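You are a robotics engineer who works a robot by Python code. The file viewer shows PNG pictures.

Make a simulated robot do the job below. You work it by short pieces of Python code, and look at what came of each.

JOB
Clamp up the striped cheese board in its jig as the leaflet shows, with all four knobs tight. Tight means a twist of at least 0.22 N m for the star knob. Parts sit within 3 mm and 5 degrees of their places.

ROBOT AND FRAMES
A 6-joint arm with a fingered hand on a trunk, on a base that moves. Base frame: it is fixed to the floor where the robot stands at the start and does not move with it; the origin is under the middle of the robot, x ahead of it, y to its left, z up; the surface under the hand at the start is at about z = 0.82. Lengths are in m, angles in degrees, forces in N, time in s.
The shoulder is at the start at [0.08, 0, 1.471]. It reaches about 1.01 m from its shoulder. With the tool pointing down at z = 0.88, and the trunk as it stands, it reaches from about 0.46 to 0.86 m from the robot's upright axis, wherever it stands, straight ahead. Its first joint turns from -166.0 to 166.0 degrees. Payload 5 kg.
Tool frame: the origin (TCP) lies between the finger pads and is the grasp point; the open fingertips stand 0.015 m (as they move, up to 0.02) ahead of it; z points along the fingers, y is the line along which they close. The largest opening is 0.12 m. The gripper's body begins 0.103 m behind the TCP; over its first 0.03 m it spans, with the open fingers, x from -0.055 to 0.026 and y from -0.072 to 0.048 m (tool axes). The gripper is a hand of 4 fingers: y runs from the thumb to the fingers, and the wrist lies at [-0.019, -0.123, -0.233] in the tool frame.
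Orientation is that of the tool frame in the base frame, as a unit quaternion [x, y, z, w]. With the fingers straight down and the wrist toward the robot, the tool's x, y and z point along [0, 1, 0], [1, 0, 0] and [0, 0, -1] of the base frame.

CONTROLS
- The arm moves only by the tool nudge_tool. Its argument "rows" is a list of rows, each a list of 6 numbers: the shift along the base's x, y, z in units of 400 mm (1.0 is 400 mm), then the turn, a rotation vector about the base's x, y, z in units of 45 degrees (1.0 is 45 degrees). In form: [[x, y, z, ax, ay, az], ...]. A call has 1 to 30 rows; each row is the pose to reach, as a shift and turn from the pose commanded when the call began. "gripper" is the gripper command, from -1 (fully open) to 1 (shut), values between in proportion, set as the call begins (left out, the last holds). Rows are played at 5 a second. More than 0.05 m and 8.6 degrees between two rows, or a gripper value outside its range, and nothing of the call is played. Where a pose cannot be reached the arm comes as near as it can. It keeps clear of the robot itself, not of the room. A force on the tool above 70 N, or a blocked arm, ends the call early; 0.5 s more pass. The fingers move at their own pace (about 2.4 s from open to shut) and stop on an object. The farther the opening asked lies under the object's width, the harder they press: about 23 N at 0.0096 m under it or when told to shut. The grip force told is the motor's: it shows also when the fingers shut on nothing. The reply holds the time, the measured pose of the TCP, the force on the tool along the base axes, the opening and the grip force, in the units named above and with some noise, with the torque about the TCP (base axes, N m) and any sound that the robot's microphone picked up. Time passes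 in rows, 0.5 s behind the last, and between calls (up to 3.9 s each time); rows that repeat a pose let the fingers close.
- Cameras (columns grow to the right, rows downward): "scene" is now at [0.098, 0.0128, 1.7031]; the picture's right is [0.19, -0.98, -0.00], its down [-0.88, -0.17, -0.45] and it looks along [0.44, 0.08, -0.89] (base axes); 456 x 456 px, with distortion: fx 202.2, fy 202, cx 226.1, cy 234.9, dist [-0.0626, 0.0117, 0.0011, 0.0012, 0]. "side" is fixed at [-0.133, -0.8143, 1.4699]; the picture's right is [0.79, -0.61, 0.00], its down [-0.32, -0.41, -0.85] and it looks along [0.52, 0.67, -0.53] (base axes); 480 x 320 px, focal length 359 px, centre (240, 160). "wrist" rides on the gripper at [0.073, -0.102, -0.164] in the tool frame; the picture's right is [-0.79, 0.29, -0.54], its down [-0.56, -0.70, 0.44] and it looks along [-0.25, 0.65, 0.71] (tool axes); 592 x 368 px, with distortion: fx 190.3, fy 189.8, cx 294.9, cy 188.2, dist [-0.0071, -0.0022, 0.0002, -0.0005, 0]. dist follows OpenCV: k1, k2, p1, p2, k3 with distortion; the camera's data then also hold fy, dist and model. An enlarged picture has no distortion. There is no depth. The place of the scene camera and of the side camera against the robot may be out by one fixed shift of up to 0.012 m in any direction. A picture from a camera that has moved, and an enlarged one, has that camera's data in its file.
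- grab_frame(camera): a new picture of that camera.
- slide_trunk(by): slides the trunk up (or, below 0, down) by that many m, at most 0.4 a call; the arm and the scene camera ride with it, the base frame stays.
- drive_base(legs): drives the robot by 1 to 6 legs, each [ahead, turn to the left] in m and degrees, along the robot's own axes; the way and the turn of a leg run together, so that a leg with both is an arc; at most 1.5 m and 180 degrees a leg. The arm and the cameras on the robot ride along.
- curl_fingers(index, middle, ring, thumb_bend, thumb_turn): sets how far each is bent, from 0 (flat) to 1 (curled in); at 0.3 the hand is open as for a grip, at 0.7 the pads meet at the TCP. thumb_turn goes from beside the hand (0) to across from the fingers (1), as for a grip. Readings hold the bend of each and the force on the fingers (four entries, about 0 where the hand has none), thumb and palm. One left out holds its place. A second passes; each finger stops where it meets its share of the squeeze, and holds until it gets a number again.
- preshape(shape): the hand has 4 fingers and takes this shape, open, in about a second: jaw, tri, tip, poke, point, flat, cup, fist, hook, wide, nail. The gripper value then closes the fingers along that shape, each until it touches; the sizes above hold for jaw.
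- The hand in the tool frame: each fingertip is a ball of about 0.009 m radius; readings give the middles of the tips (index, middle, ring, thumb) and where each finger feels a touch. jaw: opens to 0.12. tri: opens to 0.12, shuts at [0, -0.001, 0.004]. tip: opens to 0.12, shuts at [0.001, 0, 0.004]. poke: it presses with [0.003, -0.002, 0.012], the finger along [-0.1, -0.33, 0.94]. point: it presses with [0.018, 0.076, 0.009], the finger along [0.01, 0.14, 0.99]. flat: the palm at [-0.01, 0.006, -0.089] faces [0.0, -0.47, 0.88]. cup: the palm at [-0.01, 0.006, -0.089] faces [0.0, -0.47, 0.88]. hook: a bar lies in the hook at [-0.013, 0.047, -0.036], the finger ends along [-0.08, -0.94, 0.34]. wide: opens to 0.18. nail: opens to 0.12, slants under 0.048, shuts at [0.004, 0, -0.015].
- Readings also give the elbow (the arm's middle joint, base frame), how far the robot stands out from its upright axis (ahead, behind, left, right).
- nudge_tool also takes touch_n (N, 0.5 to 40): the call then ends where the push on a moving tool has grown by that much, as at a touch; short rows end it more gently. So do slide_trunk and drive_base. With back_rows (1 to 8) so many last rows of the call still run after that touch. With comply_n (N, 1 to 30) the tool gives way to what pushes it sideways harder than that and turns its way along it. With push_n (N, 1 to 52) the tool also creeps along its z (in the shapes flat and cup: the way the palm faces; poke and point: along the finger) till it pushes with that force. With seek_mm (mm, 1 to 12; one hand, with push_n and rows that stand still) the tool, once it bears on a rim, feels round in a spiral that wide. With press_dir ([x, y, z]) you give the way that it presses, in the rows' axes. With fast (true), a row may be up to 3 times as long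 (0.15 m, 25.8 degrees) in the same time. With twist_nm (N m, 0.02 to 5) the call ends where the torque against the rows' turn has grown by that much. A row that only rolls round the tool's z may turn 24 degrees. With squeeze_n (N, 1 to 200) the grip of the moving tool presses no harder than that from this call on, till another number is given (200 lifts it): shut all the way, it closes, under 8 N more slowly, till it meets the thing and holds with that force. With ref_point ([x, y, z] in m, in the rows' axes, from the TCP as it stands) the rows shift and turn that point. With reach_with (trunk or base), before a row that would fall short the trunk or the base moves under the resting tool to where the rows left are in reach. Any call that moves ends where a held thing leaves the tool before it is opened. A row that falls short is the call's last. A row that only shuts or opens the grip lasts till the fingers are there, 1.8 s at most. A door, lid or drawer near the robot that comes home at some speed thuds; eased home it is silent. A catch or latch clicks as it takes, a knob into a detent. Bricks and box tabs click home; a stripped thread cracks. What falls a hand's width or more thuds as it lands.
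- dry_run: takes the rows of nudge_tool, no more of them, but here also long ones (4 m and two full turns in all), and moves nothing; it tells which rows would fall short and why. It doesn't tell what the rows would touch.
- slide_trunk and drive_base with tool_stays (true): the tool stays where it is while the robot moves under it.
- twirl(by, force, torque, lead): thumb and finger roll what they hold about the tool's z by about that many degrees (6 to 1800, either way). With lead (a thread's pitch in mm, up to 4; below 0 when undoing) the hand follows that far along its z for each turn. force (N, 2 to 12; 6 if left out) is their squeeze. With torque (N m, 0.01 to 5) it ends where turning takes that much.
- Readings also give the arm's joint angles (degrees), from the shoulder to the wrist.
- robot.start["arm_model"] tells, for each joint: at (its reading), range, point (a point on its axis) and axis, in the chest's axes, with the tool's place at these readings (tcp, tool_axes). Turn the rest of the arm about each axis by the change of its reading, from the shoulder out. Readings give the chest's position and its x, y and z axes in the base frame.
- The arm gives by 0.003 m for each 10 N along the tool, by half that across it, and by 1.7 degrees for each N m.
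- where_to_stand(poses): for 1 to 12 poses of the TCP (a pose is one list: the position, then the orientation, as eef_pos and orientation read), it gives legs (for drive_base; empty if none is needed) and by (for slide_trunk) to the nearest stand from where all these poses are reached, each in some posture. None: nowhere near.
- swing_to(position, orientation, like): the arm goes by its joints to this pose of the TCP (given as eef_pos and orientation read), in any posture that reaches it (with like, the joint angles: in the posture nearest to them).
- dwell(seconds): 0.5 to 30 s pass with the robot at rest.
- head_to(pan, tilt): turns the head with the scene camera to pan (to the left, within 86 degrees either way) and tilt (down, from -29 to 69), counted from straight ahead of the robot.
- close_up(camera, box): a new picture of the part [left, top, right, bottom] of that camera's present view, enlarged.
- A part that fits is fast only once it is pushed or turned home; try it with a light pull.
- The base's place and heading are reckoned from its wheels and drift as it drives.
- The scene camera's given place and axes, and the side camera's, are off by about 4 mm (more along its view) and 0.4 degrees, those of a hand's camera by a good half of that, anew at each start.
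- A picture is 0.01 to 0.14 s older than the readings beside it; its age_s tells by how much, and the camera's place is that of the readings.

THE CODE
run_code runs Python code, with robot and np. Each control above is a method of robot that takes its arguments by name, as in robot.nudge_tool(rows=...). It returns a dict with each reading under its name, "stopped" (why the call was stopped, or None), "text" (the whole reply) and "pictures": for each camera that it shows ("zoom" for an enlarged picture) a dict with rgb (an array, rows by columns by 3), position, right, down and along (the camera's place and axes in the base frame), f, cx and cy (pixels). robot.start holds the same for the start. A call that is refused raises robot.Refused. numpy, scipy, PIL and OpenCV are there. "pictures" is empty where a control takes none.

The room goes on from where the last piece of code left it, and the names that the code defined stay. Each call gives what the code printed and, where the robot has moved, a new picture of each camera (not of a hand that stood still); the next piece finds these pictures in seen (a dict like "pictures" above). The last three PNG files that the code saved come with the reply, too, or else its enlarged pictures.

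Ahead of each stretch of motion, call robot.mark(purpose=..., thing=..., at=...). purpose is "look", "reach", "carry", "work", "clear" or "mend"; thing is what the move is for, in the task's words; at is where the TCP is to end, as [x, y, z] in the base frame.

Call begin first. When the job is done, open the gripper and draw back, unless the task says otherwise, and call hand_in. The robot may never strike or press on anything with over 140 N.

Request:
begin()

```text
The code runs in /workdir/runs/start0.
time: 0.0
eef_pos: [0.7078, -0.1029, 1.1388]
orientation: [0.707, 0.707, 0.001, 0.0]
contact_force: [-0.2, 0.7, -0.1]
wrist_torque: [-0.04, -0.02, 0.0]
finger_gap: 0.1198
grasp_force: 0.1
shape: jaw
bend: [0.3, 0.3, 0.3, 0.3, 0.97]
finger forces: [0.0, 0.0, 0.0, 0.0, 0.0, 0.1]
fingertips: [[0.0079, 0.0683, 0.0037], [-0.0139, 0.0685, 0.0052], [-0.0363, 0.0691, -0.0001], [0.0003, -0.0686, 0.0021]]
joint angles: [13.5, 33.4, 0.0, 103.1, 8.2, -100.1, -9.4]
elbow: [0.332, -0.0594, 1.1517]
trunk travel left (down, up): [-0.75, 0.09]
robot x, y, heading: [0.0015, -0.0003, 0.1]
stands out: [0.799, 0.296, 0.338, 0.338]
chest position: [-0.0005, 0.0009, 1.4721]
chest axes: [[1.0, 0.0, -0.0001], [0.0, 1.0, 0.0], [0.0001, 0.0, 1.0]]
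head pan, tilt: [10.8, 63.1]
at 0 s; pictures: scene, wrist, side
```

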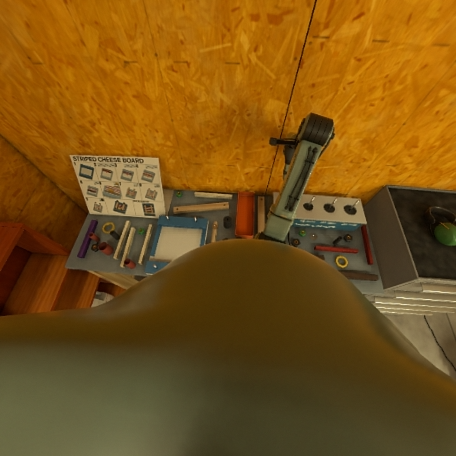

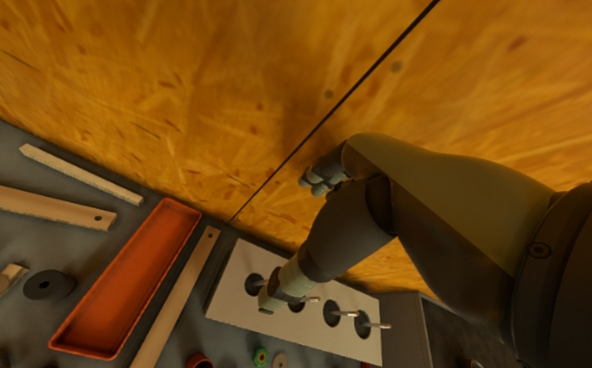

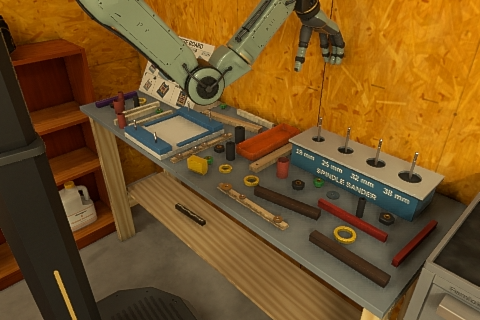

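```python
print(robot.start.keys())
for k,v in robot.start.items():
    if k not in ('pictures','text'): print(k, v)
for c,p in robot.start['pictures'].items():
    print(c,{k:v for k,v in p.items() if k!='rgb'})
r=robot.close_up(camera='scene',box=[66,145,166,225])
print(r['text'])
print({k:v for k,v in r['pictures']['zoom'].items() if k!='rgb'}, r['pictures']['zoom']['rgb'].shape)
```

```text
dict_keys(['stopped', 'text', 'time', 'eef_pos', 'orientation', 'contact_force', 'wrist_torque', 'finger_gap', 'grasp_force', 'shape', 'bend', 'finger forces', 'fingertips', 'joint angles', 'elbow', 'trunk travel left (down, up)', 'robot x, y, heading', 'stands out', 'chest position', 'chest axes', 'head pan, tilt', 'pictures', 'arm_model'])
stopped None
time 0.0
eef_pos [0.7078, -0.1029, 1.1388]
orientation [0.707, 0.707, 0.001, 0.0]
contact_force [-0.2, 0.7, -0.1]
wrist_torque [-0.04, -0.02, 0.0]
finger_gap 0.1198
grasp_force 0.1
shape jaw
bend [0.3, 0.3, 0.3, 0.3, 0.97]
finger forces [0.0, 0.0, 0.0, 0.0, 0.0, 0.1]
fingertips [[0.0079, 0.0683, 0.0037], [-0.0139, 0.0685, 0.0052], [-0.0363, 0.0691, -0.0001], [0.0003, -0.0686, 0.0021]]
joint angles [13.5, 33.4, 0.0, 103.1, 8.2, -100.1, -9.4]
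elbow [0.332, -0.0594, 1.1517]
trunk travel left (down, up) [-0.75, 0.09]
robot x, y, heading [0.0015, -0.0003, 0.1]
stands out [0.799, 0.296, 0.338, 0.338]
chest position [-0.0005, 0.0009, 1.4721]
chest axes [[1.0, 0.0, -0.0001], [0.0, 1.0, 0.0], [0.0001, 0.0, 1.0]]
head pan, tilt [10.8, 63.1]
arm_model {'at': [13.51, 33.43, 0.0, 103.05, 8.21, -100.15, -9.41], 'range': [[-164.0, 164.0], [-66.0, 124.0], [0.0, 0.0], [2.0, 147.0], [-164.0, 164.0], [-115.0, 115.0], [-172.0, 172.0]], 'point': [[0.0798, 0.0001, 0.1051], [0.0798, 0.0001, 0.0001], [0.1453, -0.0157, -0.1018], [0.3294, -0.0599, -0.3183], [0.4295, -0.0839, -0.2661], [0.5842, -0.1211, -0.0985], [0.6263, -0.1211, -0.1544]], 'axis': [[0.0001, 0.0, -1.0], [-0.2336, -0.9723, 0.0], [0.0, 0.0, 0.0], [-0.2336, -0.9723, 0.0], [0.6695, -0.1608, 0.7252], [-0.1306, -0.9866, -0.0983], [0.6019, -0.0001, -0.7986]], 'slides': [False, False, False, False, False, False, False], 'tcp': [0.7072, -0.1017, -0.3315], 'tool_axes': [[0.0, 1.0, -0.0002], [1.0, 0.0, 0.0001], [0.0001, -0.0002, -1.0]]}
scene {'position': array([0.098 , 0.0128, 1.7031]), 'right': array([ 1.867e-01, -9.824e-01, -1.000e-04]), 'down': array([-0.8761, -0.1665, -0.4525]), 'along': array([ 0.4445,  0.0845, -0.8918]), 'f': 202.2, 'cx': 226.1, 'cy': 234.9, 'fy': 202.0, 'dist': array([-0.0626,  0.0117,  0.0011,  0.0012,  0.    ]), 'model': 'radial', 'age_s': 0.044}
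wrist {'position': array([ 0.6044, -0.0294,  1.3035]), 'right': array([ 0.2878, -0.7886,  0.5435]), 'down': array([-0.7006, -0.5602, -0.442 ]), 'along': array([ 0.653 , -0.2536, -0.7136]), 'f': 190.3, 'cx': 294.9, 'cy': 188.2, 'fy': 189.8, 'dist': array([-0.0071, -0.0022,  0.0002, -0.0005,  0.    ]), 'model': 'radial', 'age_s': 0.048}
side {'position': array([-0.133 , -0.8143,  1.4699]), 'right': array([ 0.7894, -0.6139,  0.    ]), 'down': array([-0.3225, -0.4147, -0.8509]), 'along': array([ 0.5223,  0.6717, -0.5253]), 'f': 359.3, 'cx': 240.0, 'cy': 160.0, 'age_s': 0.077}
4.21 times; it has an f, cx and cy of its own
{'position': array([0.098 , 0.0128, 1.7031]), 'right': array([ 1.867e-01, -9.824e-01, -1.000e-04]), 'down': array([-0.8761, -0.1665, -0.4525]), 'along': array([ 0.4445,  0.0845, -0.8918]), 'f': 850.3, 'cx': 710.2, 'cy': 448.6, 'age_s': 0.044} (456, 456, 3)
at 0 s; pictures: 002_zoom.png
```

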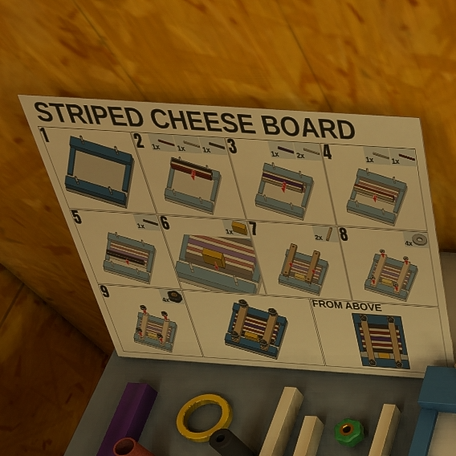

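```python
from PIL import Image
import cv2
def zoom(cam,box,name=None,scale=2):
    r=robot.close_up(camera=cam,box=box)
    p=r['pictures']['zoom']
    if name:
        im=Image.fromarray(p['rgb'].astype(np.uint8))
        im=im.resize((im.width*scale,im.height*scale),Image.LANCZOS)
        im.save(name)
    return p
a=zoom('scene',[72,158,122,198],'a.png')
b=zoom('scene',[112,158,162,198],'b.png')
c=zoom('scene',[82,178,132,222],'c.png')
print(a['f'],a['rgb'].shape)
```

```text
1668.3 (456, 456, 3)
at 0 s; pictures: a.png, b.png, c.png
```

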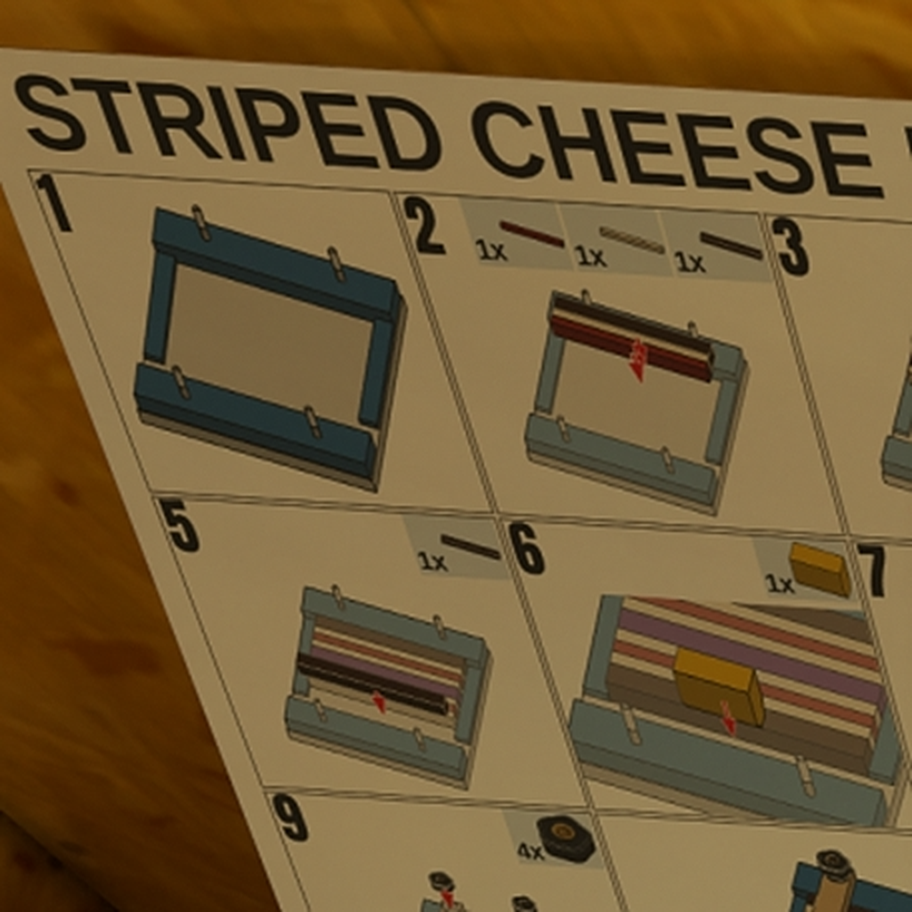

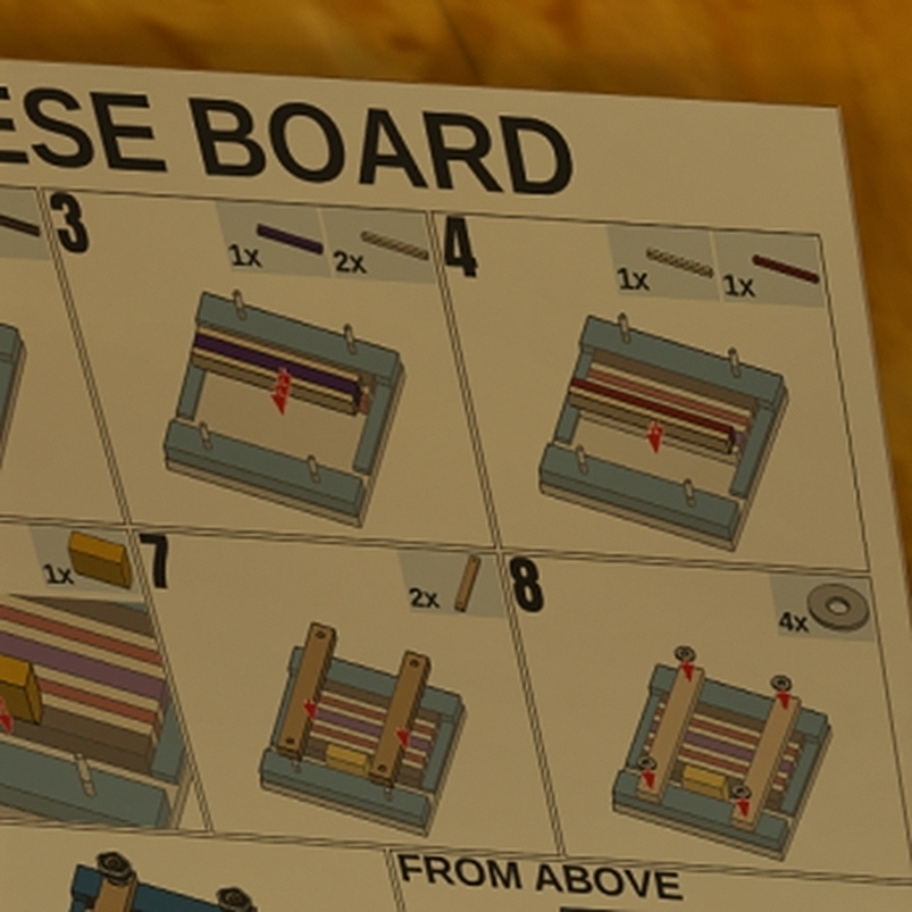

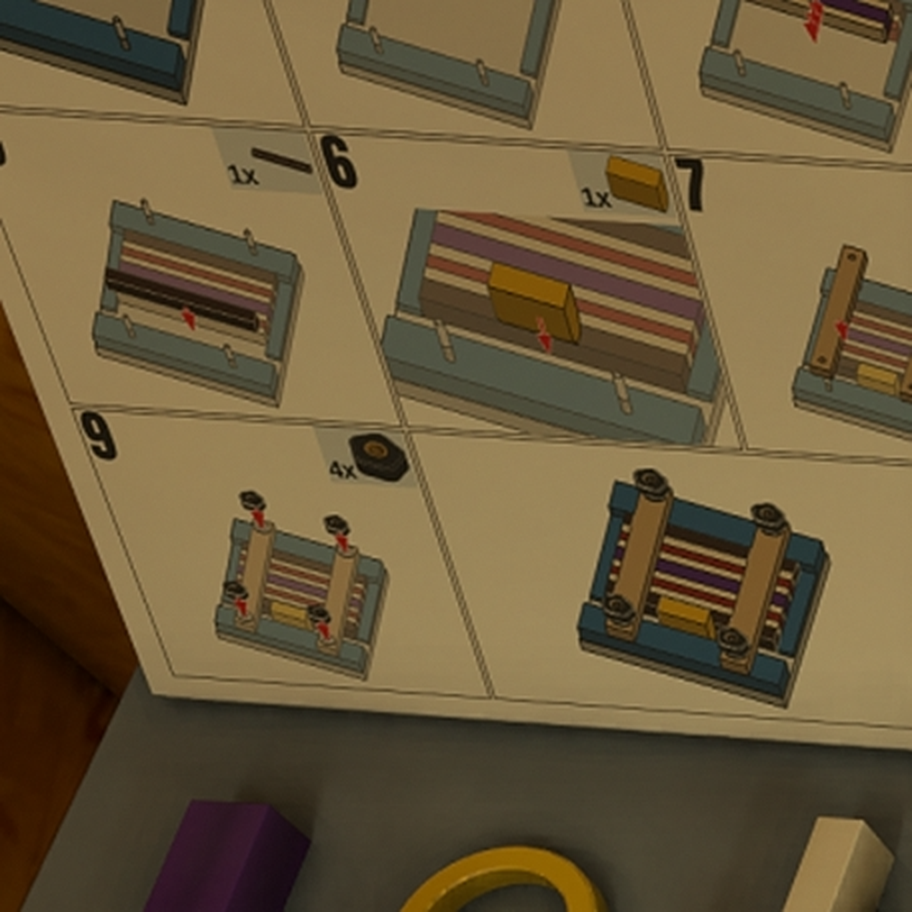

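```python
a=zoom('scene',[136,196,162,220],'a.png')
b=zoom('scene',[92,160,120,184],'b.png')
c=zoom('scene',[115,162,160,190],'c.png')
```

```text
at 0 s; pictures: a.png, b.png, c.png
```

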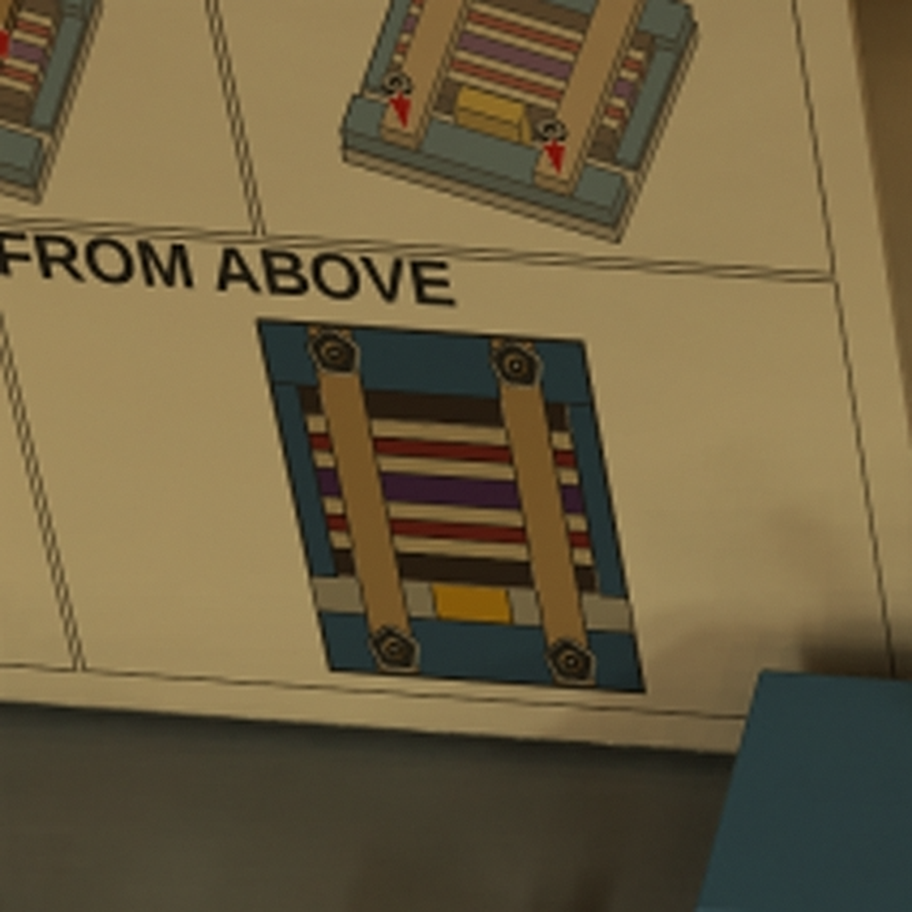

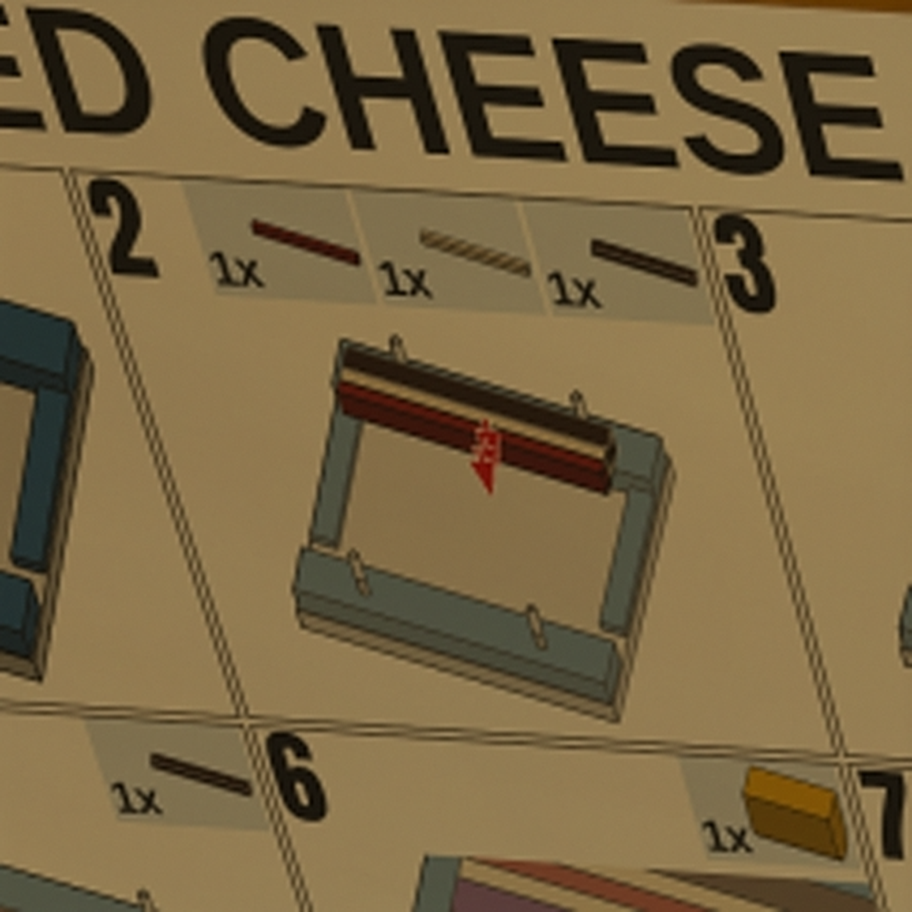

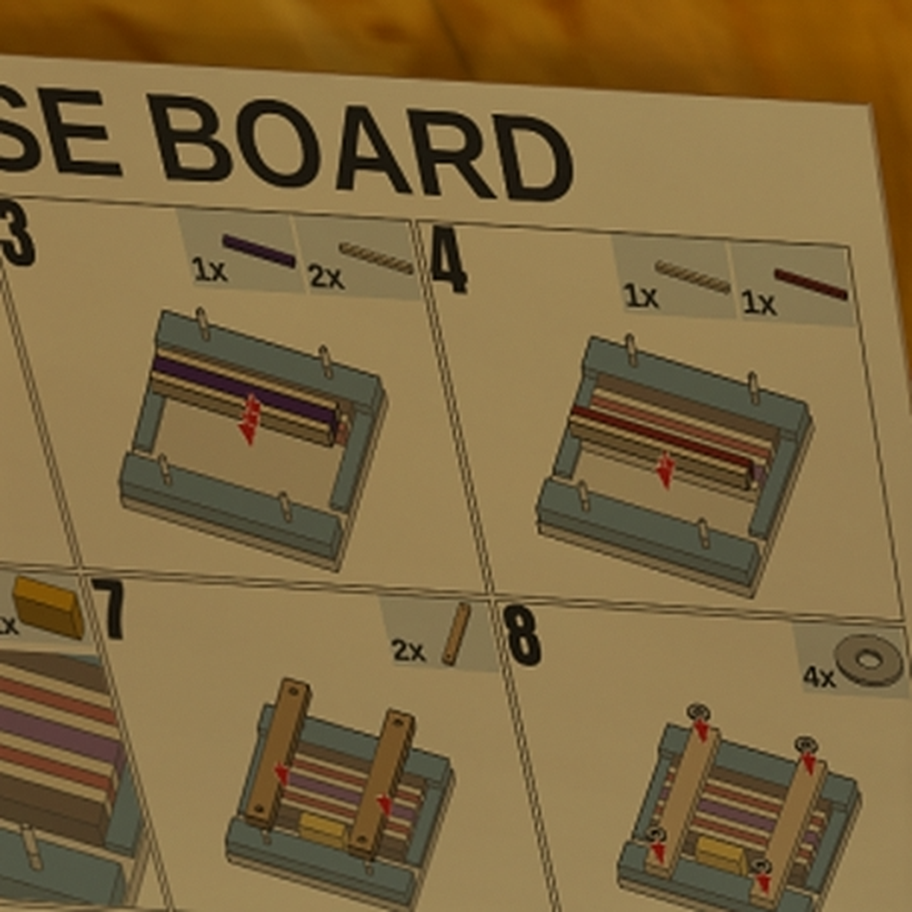

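```python
a=zoom('scene',[62,195,162,295],'a.png')
b=zoom('scene',[140,180,240,280],'b.png')
c=zoom('scene',[280,195,390,305],'c.png')
```

```text
at 0 s; pictures: a.png, b.png, c.png
```

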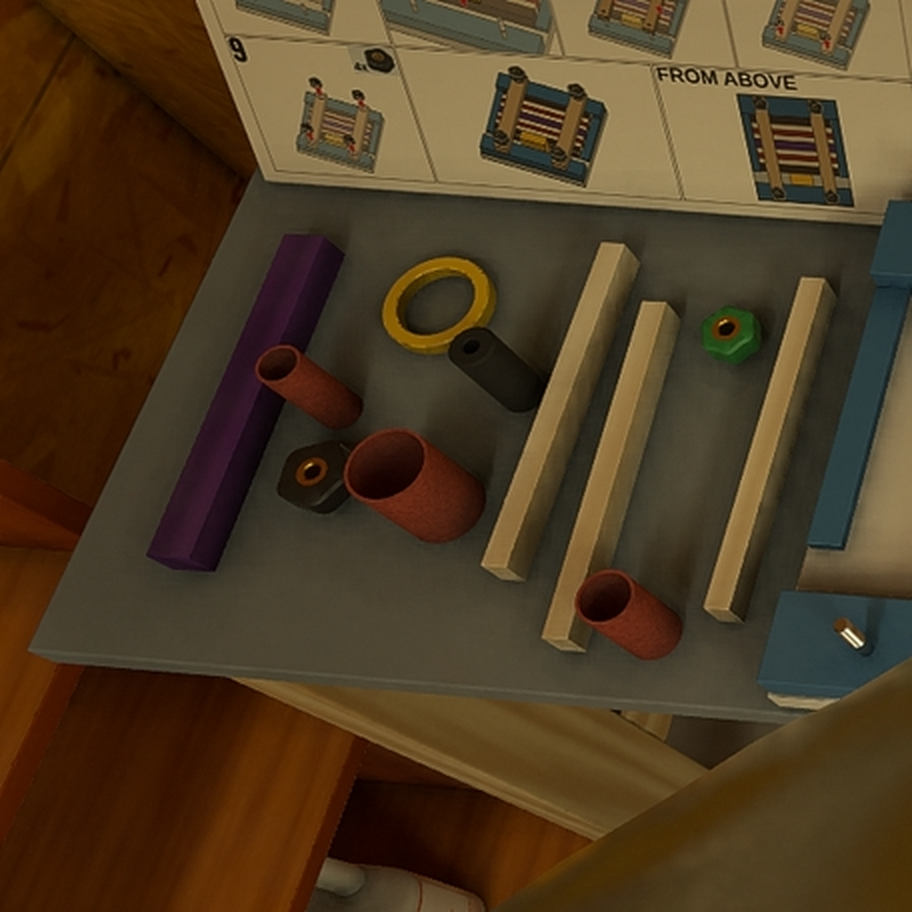

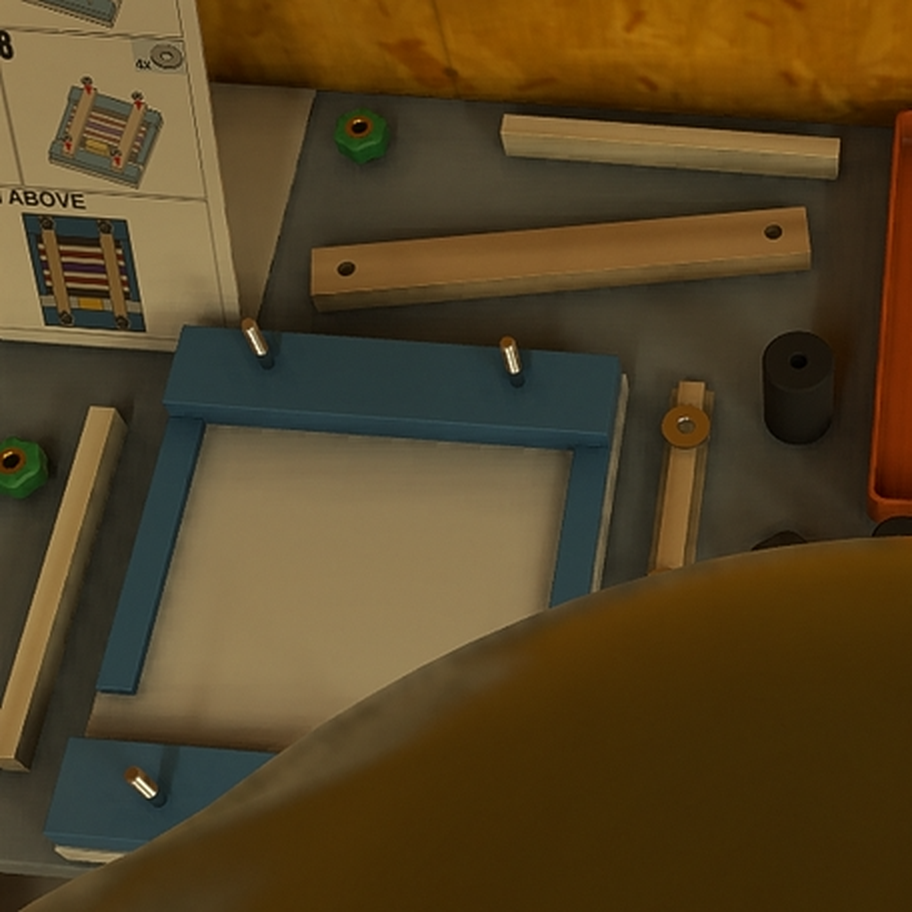

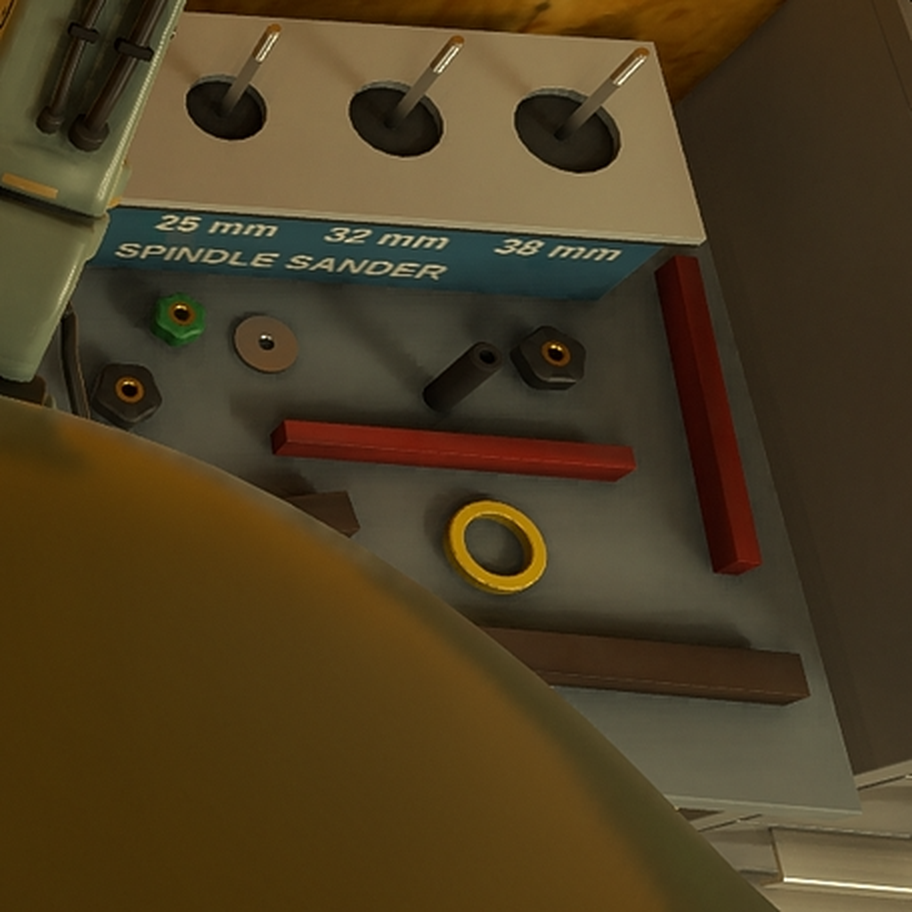

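```python
a=zoom('side',[80,70,230,170],'a.png')
b=zoom('side',[160,110,310,210],'b.png')
c=zoom('side',[260,150,450,300],'c.png')
```

```text
at 0 s; pictures: a.png, b.png, c.png
```

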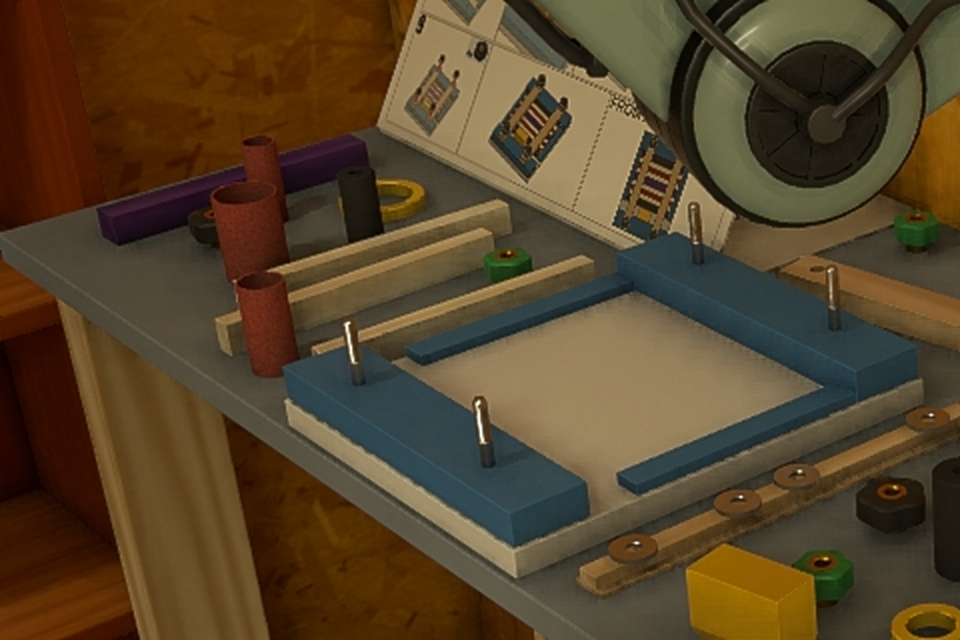

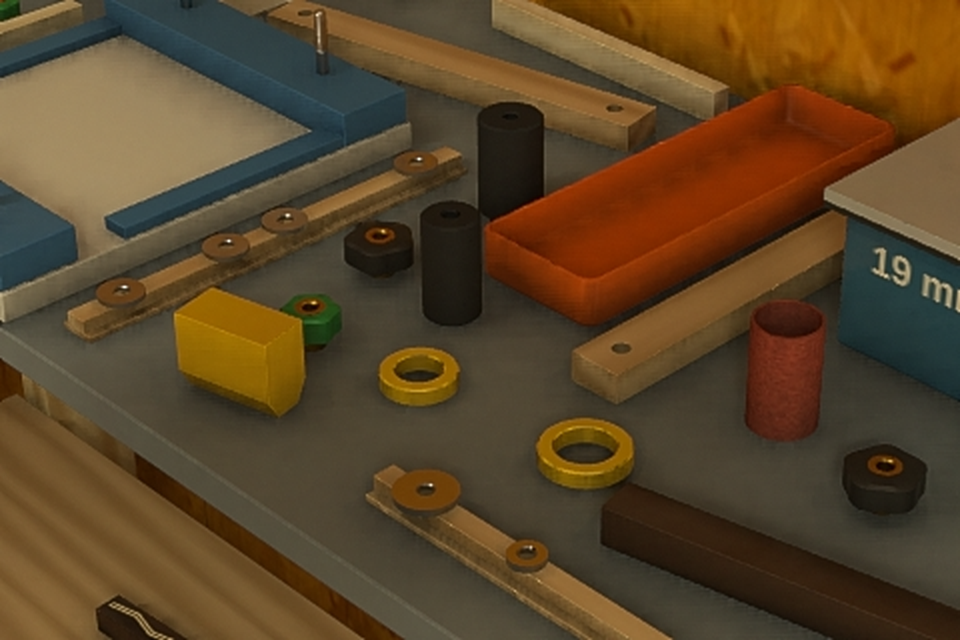

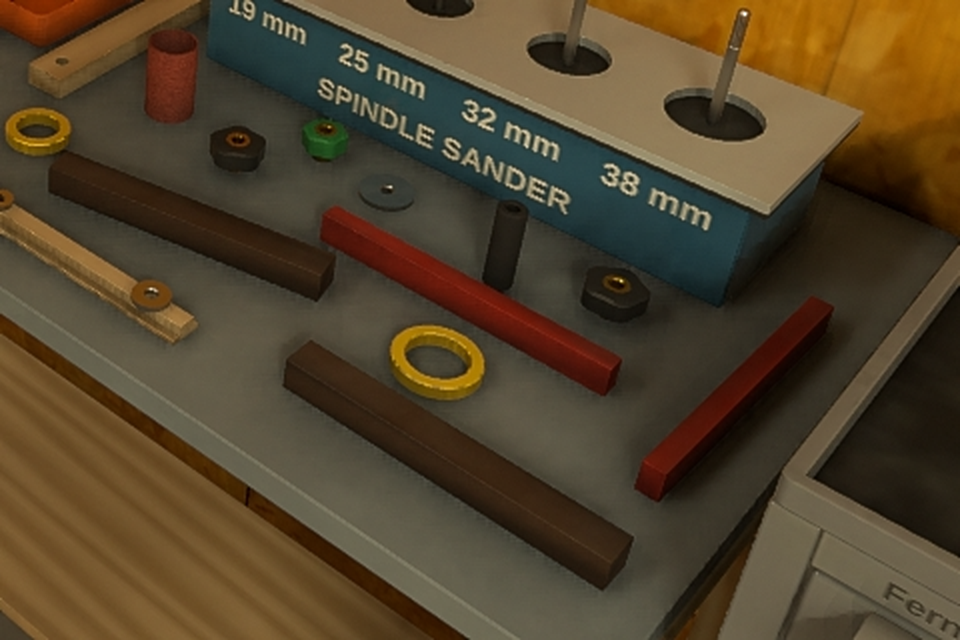

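```python
import numpy as np, cv2
from PIL import Image, ImageDraw
from scipy.spatial.transform import Rotation as Rot
np.set_printoptions(precision=4,suppress=True,linewidth=160)
def Kof(p):
    return np.array([[p['f'],0,p['cx']],[0,p.get('fy',p['f']),p['cy']],[0,0,1.]])
def Rof(p): return np.array([p['right'],p['down'],p['along']],float)
def ray(p,u,v):
    d=p.get('dist')
    if d is not None:
        x,y=cv2.undistortPoints(np.array([[[u,v]]],float),Kof(p),np.array(d,float)).ravel()
    else:
        x=(u-p['cx'])/p['f'];y=(v-p['cy'])/p.get('fy',p['f'])
    r=Rof(p).T@np.array([x,y,1.]); return r/np.linalg.norm(r)
def hit(p,u,v,z):
    r=ray(p,u,v); o=np.array(p['position'],float); return o+r*(z-o[2])/r[2]
def proj(p,X):
    X=np.atleast_2d(np.array(X,float)); c=(X-np.array(p['position']))@Rof(p).T
    x=c[:,0]/c[:,2];y=c[:,1]/c[:,2]
    d=p.get('dist')
    if d is not None:
        r2=x*x+y*y;k=1+d[0]*r2+d[1]*r2*r2+d[4]*r2**3
        x,y=x*k+2*d[2]*x*y+d[3]*(r2+2*x*x), y*k+d[2]*(r2+2*y*y)+2*d[3]*x*y
    return np.stack([x*p['f']+p['cx'],y*p.get('fy',p['f'])+p['cy']],1)
def tri(obs):
    A=np.zeros((3,3));b=np.zeros(3)
    for p,u,v in obs:
        r=ray(p,u,v);M=np.eye(3)-np.outer(r,r);A+=M;b+=M@np.array(p['position'])
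    X=np.linalg.solve(A,b)
    e=[np.linalg.norm(np.cross(X-np.array(p['position']),ray(p,u,v))) for p,u,v in obs]
    return X,np.array(e)
def mosaic(cam,box,step,size,S=6):
    base=robot.grab_frame(camera=cam)['pictures'][cam]
    tiles=[]
    for y in range(box[1],box[3],step[1]):
        for x in range(box[0],box[2],step[0]):
            H,W=base['rgb'].shape[:2]
            x0=min(x,W-size[0]);y0=min(y,H-size[1])
            tiles.append(zoom(cam,[x0,y0,x0+size[0],y0+size[1]]))
    F=base['f']*S
    cs=[]
    for t in tiles:
        h,w=t['rgb'].shape[:2]
        cs+= [((0-t['cx'])/t['f'],(0-t['cy'])/t['f']),((w-t['cx'])/t['f'],(h-t['cy'])/t['f'])]
    cs=np.array(cs);lo=cs.min(0);hi=cs.max(0)
    W,H=((hi-lo)*F).astype(int)
    cx,cy=-lo*F
    acc=np.zeros((H,W,3));wt=np.zeros((H,W))
    for t in tiles:
        s=F/t['f'];M=np.array([[s,0,cx-s*t['cx']],[0,s,cy-s*t['cy']]])
        h,w=t['rgb'].shape[:2]
        yy,xx=np.mgrid[:h,:w];m=np.minimum(np.minimum(xx,w-1-xx),np.minimum(yy,h-1-yy)).astype(np.float32)
        a=cv2.warpAffine(t['rgb'].astype(np.float32),M,(int(W),int(H)),flags=cv2.INTER_CUBIC,borderMode=cv2.BORDER_REPLICATE);mm=cv2.warpAffine(m,M,(int(W),int(H)))
        acc+=a*mm[...,None];wt+=mm
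    img=np.clip(acc/np.maximum(wt,1e-6)[...,None],0,255).astype(np.uint8)
    t=tiles[0]
    return dict(rgb=img,position=t['position'],right=t['right'],down=t['down'],along=t['along'],f=F,cx=cx,cy=cy)
SC0=mosaic('scene',[55,170,390,290],(55,55),(70,70))
SD0=mosaic('side',[70,70,450,310],(65,42),(78,52))
print(SC0['rgb'].shape,SD0['rgb'].shape)
def gam(im,g=0.7): return (255*(im/255.)**g).astype(np.uint8)
def crop(p,box,name,s=1,grid=50,pts=None,g=0.7):
    x0,y0,x1,y1=box
    im=Image.fromarray(gam(p['rgb'],g)).crop(box).resize((int((x1-x0)*s),int((y1-y0)*s)),Image.BICUBIC)
    d=ImageDraw.Draw(im)
    if grid:
        for x in range(-(-x0//grid)*grid,x1,grid):
            d.line([((x-x0+.5)*s,0),((x-x0+.5)*s,8)],fill=(255,255,255));d.text(((x-x0)*s+2,8),str(x),fill=(255,255,255))
        for y in range(-(-y0//grid)*grid,y1,grid):
            d.line([(0,(y-y0+.5)*s),(8,(y-y0+.5)*s)],fill=(255,255,255));d.text((9,(y-y0)*s-4),str(y),fill=(255,255,255))
    if pts is not None:
        for u,v in pts:
            a,b=(u-x0+.5)*s,(v-y0+.5)*s
            d.line([(a-4,b),(a+4,b)],fill=(0,255,255));d.line([(a,b-4),(a,b+4)],fill=(0,255,255))
    im.save(name)
H,W=SC0['rgb'].shape[:2];crop(SC0,[0,0,W,H],'a.png',0.7,100)
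H,W=SD0['rgb'].shape[:2];crop(SD0,[0,0,W,H],'b.png',0.65,100)
```

```text
(1192, 2568, 3) (1499, 2417, 3)
at 0 s; pictures: a.png, b.png
```

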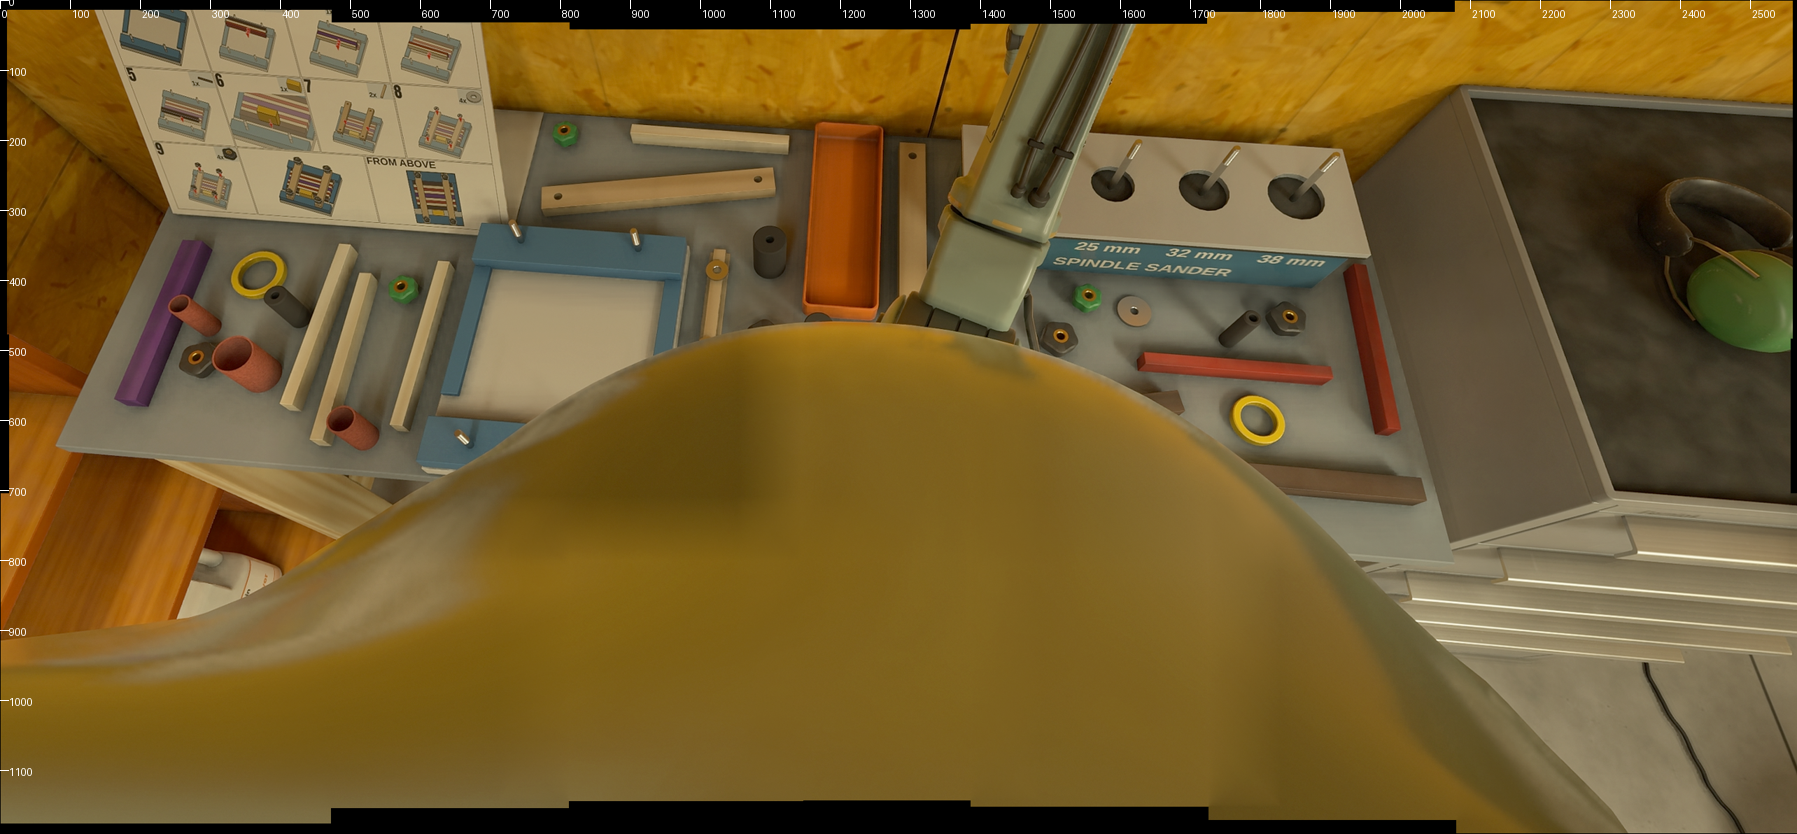

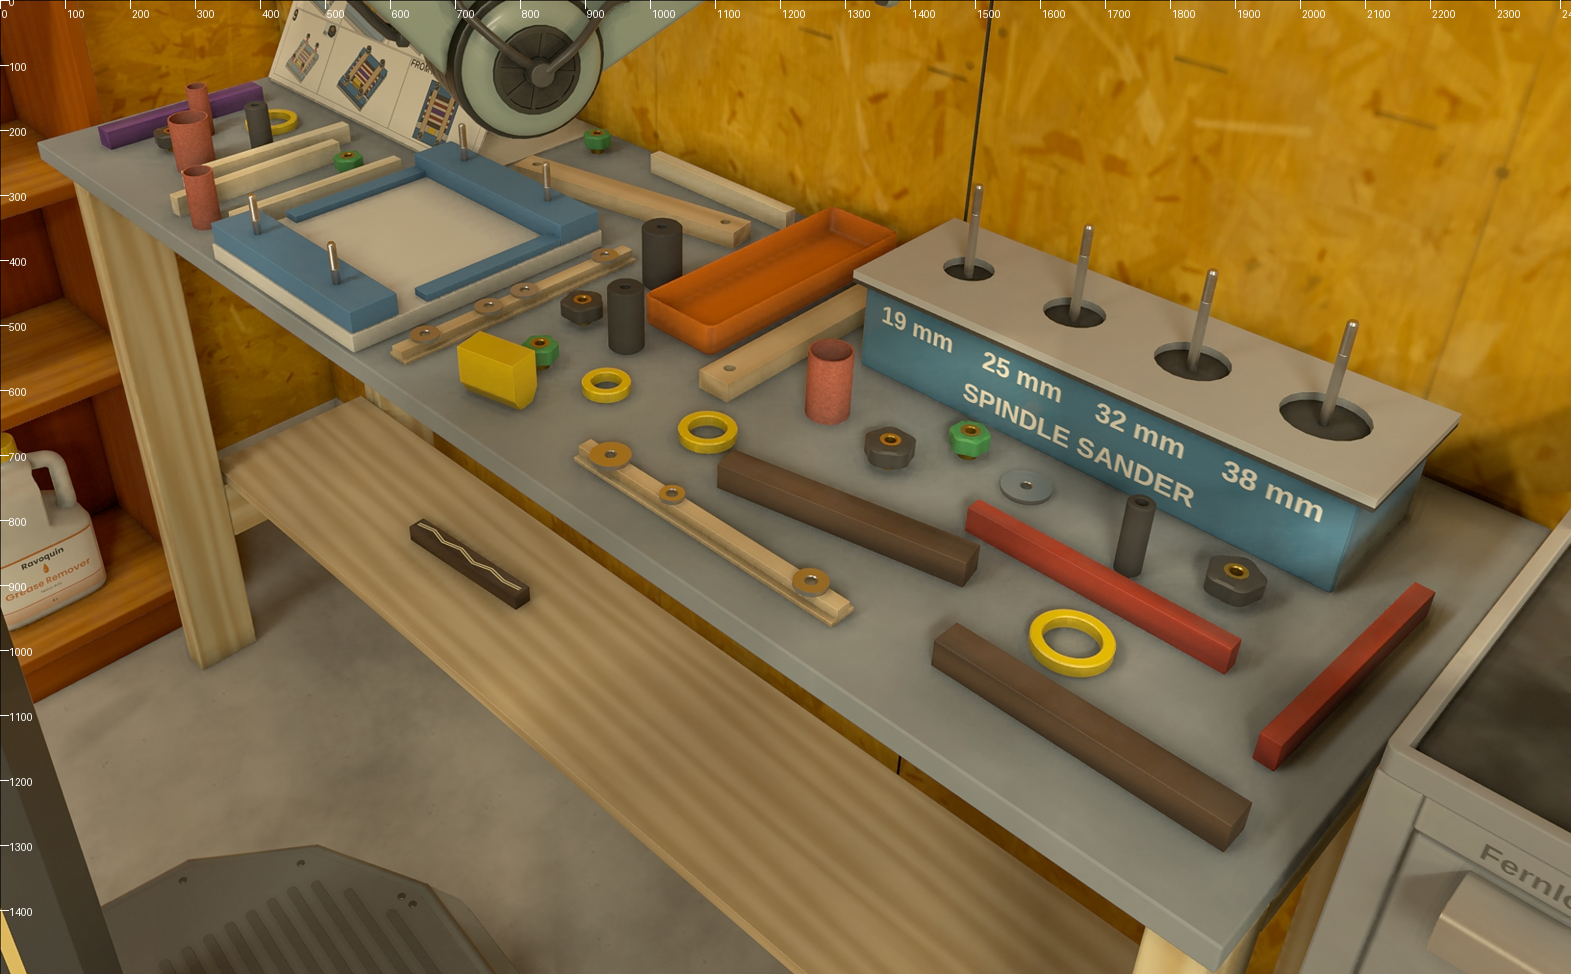

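```python
crop(SC0,[580,280,1080,700],'a.png',2.4,20)
crop(SD0,[300,170,1000,570],'b.png',2.0,20)
```

```text
at 0 s; pictures: a.png, b.png
```

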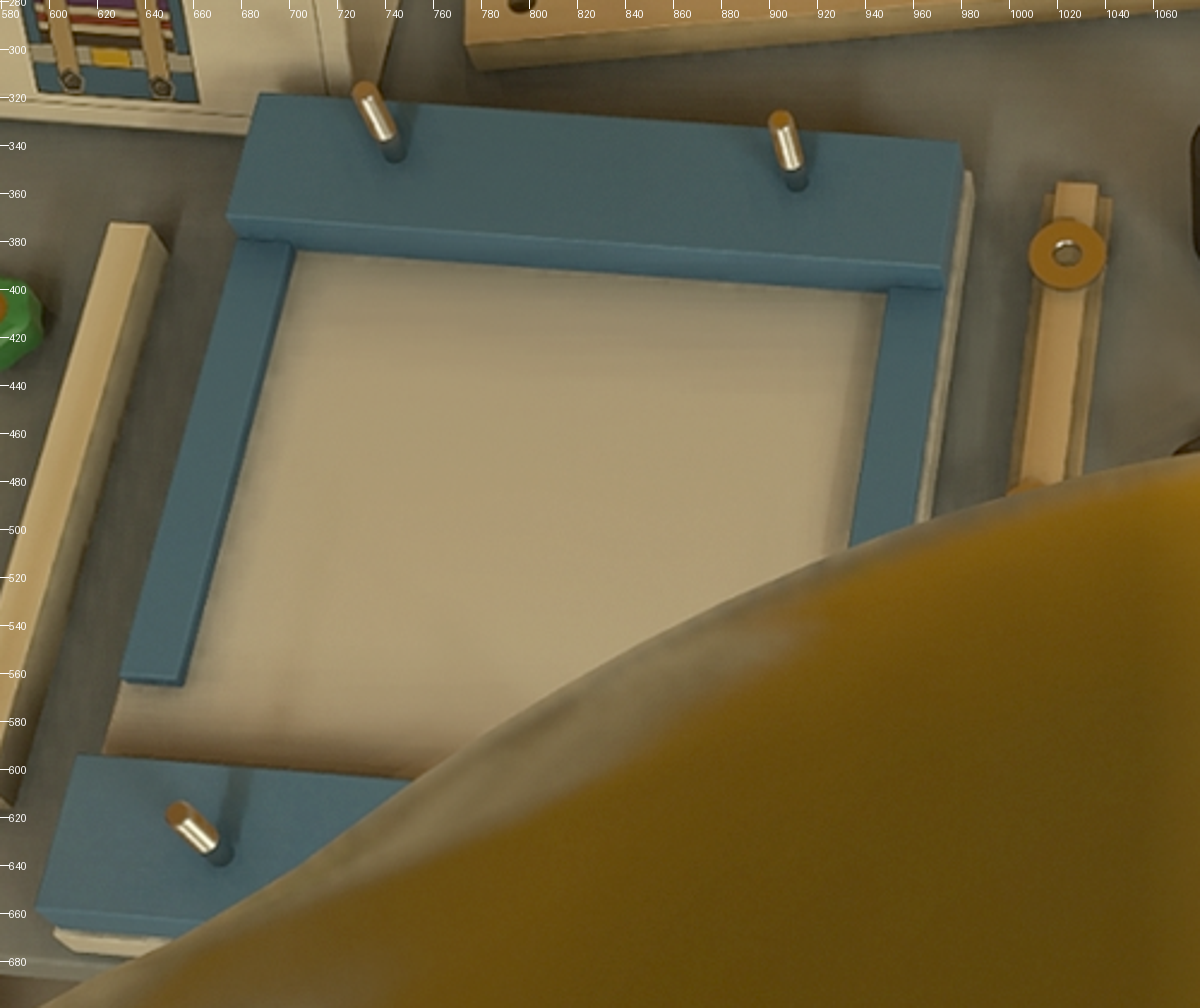

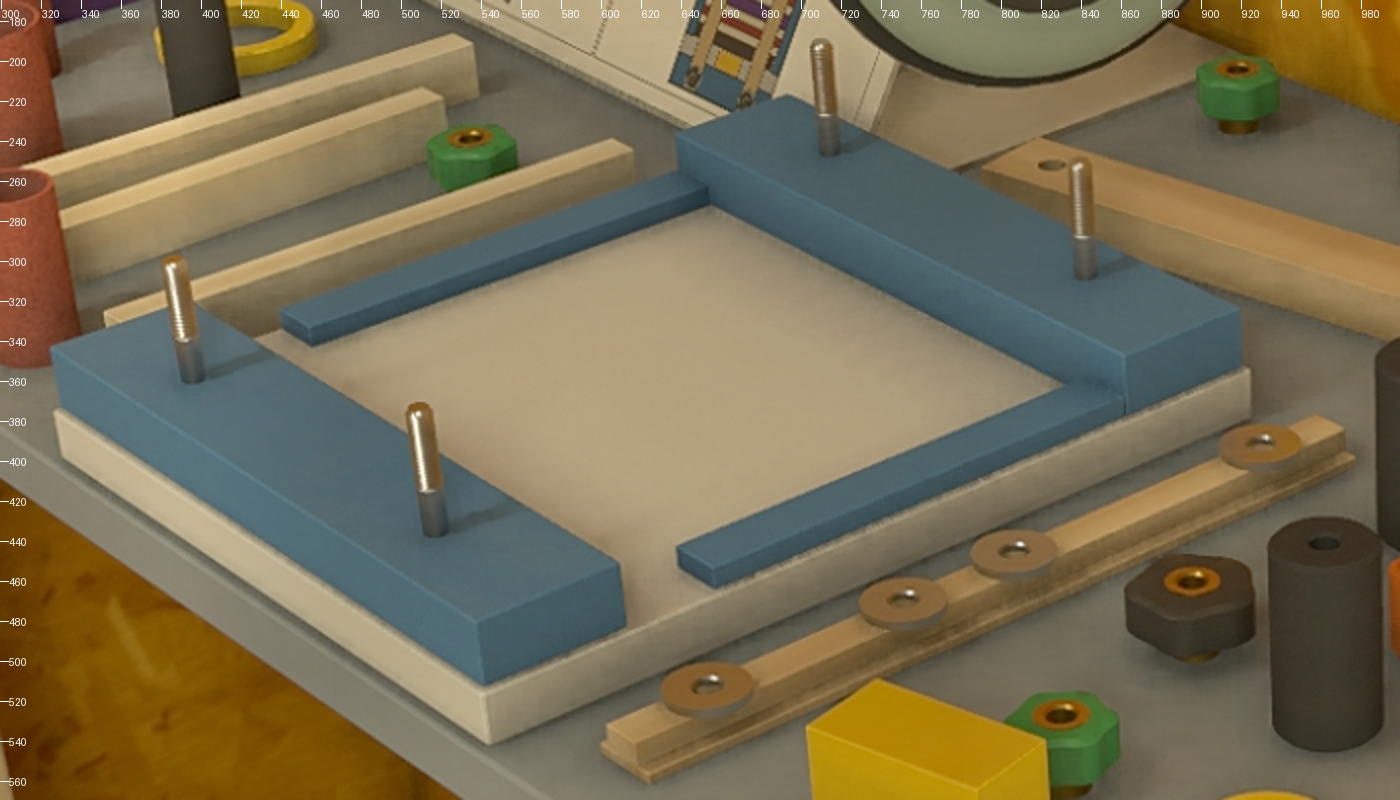

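```python
def uv(box,s,a,b): return (box[0]+a/s-0.5, box[1]+b/s-0.5)
A=lambda a,b:uv([580,280],2.4,a,b)
B=lambda a,b:uv([300,170],2.0,a,b)
pairs={
'far fence back-left':(A(259,93),B(785,94)),
'far fence front-left':(A(227,215),B(677,132)),
'far fence front-right':(A(944,266),B(1124,353)),
'far fence back-right':(A(961,143),B(1240,310)),
'near fence back-left':(A(78,755),B(196,302)),
'near fence front-left':(A(36,908),B(52,348)),
'left rail end outer':(A(121,677),B(281,313)),
'left rail end inner':(A(182,681),B(309,327)),
'stud FL base':(A(395,152),B(829,151)),
'stud FR base':(A(797,181),B(1086,275)),
'stud NL base':(A(221,853),B(192,378)),
'stud FL top':(A(364,91),B(821,41)),
'stud FR top':(A(781,120),B(1079,160)),
'stud NL top':(A(178,812),B(173,258)),
'washer4':(A(1067,252),B(1261,441)),
'floor corner L':(A(297,252),B(708,205)),
}
for k,(a,b) in pairs.items():
    X,e=tri([(SC0,*a),(SD0,*b)]);print(k,X,e*1000)
crop(SC0,[60,280,680,700],'a.png',2.2,20)
crop(SD0,[40,100,640,400],'b.png',2.4,20)
```

```text
far fence back-left [0.5523 0.4343 0.8706] [4.9731 4.9731]
far fence front-left [0.5059 0.429  0.8702] [4.4548 4.4548]
far fence front-right [0.5301 0.192  0.872 ] [4.5936 4.5936]
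far fence back-right [0.578  0.1975 0.8703] [4.4186 4.4186]
near fence back-left [0.3207 0.411  0.8667] [3.6533 3.6533]
near fence front-left [0.272  0.406  0.8674] [4.8516 4.8516]
left rail end outer [0.35   0.4136 0.8534] [4.6067 4.6067]
left rail end inner [0.3511 0.3935 0.856 ] [5.0015 5.0015]
stud FL base [0.5385 0.3818 0.871 ] [4.8464 4.8464]
stud FR base [0.553  0.2474 0.8709] [4.5055 4.5055]
stud NL base [0.2975 0.3577 0.8686] [5.2125 5.2125]
stud FL top [0.5376 0.3808 0.9114] [4.2121 4.2121]
stud FR top [0.5517 0.2467 0.9116] [4.2854 4.2854]
stud NL top [0.2972 0.3569 0.9094] [4.7514 4.7514]
washer4 [0.5568 0.1579 0.8467] [4.2568 4.2568]
floor corner L [0.5065 0.4116 0.8491] [4.9536 4.9536]
at 0 s; pictures: a.png, b.png
```

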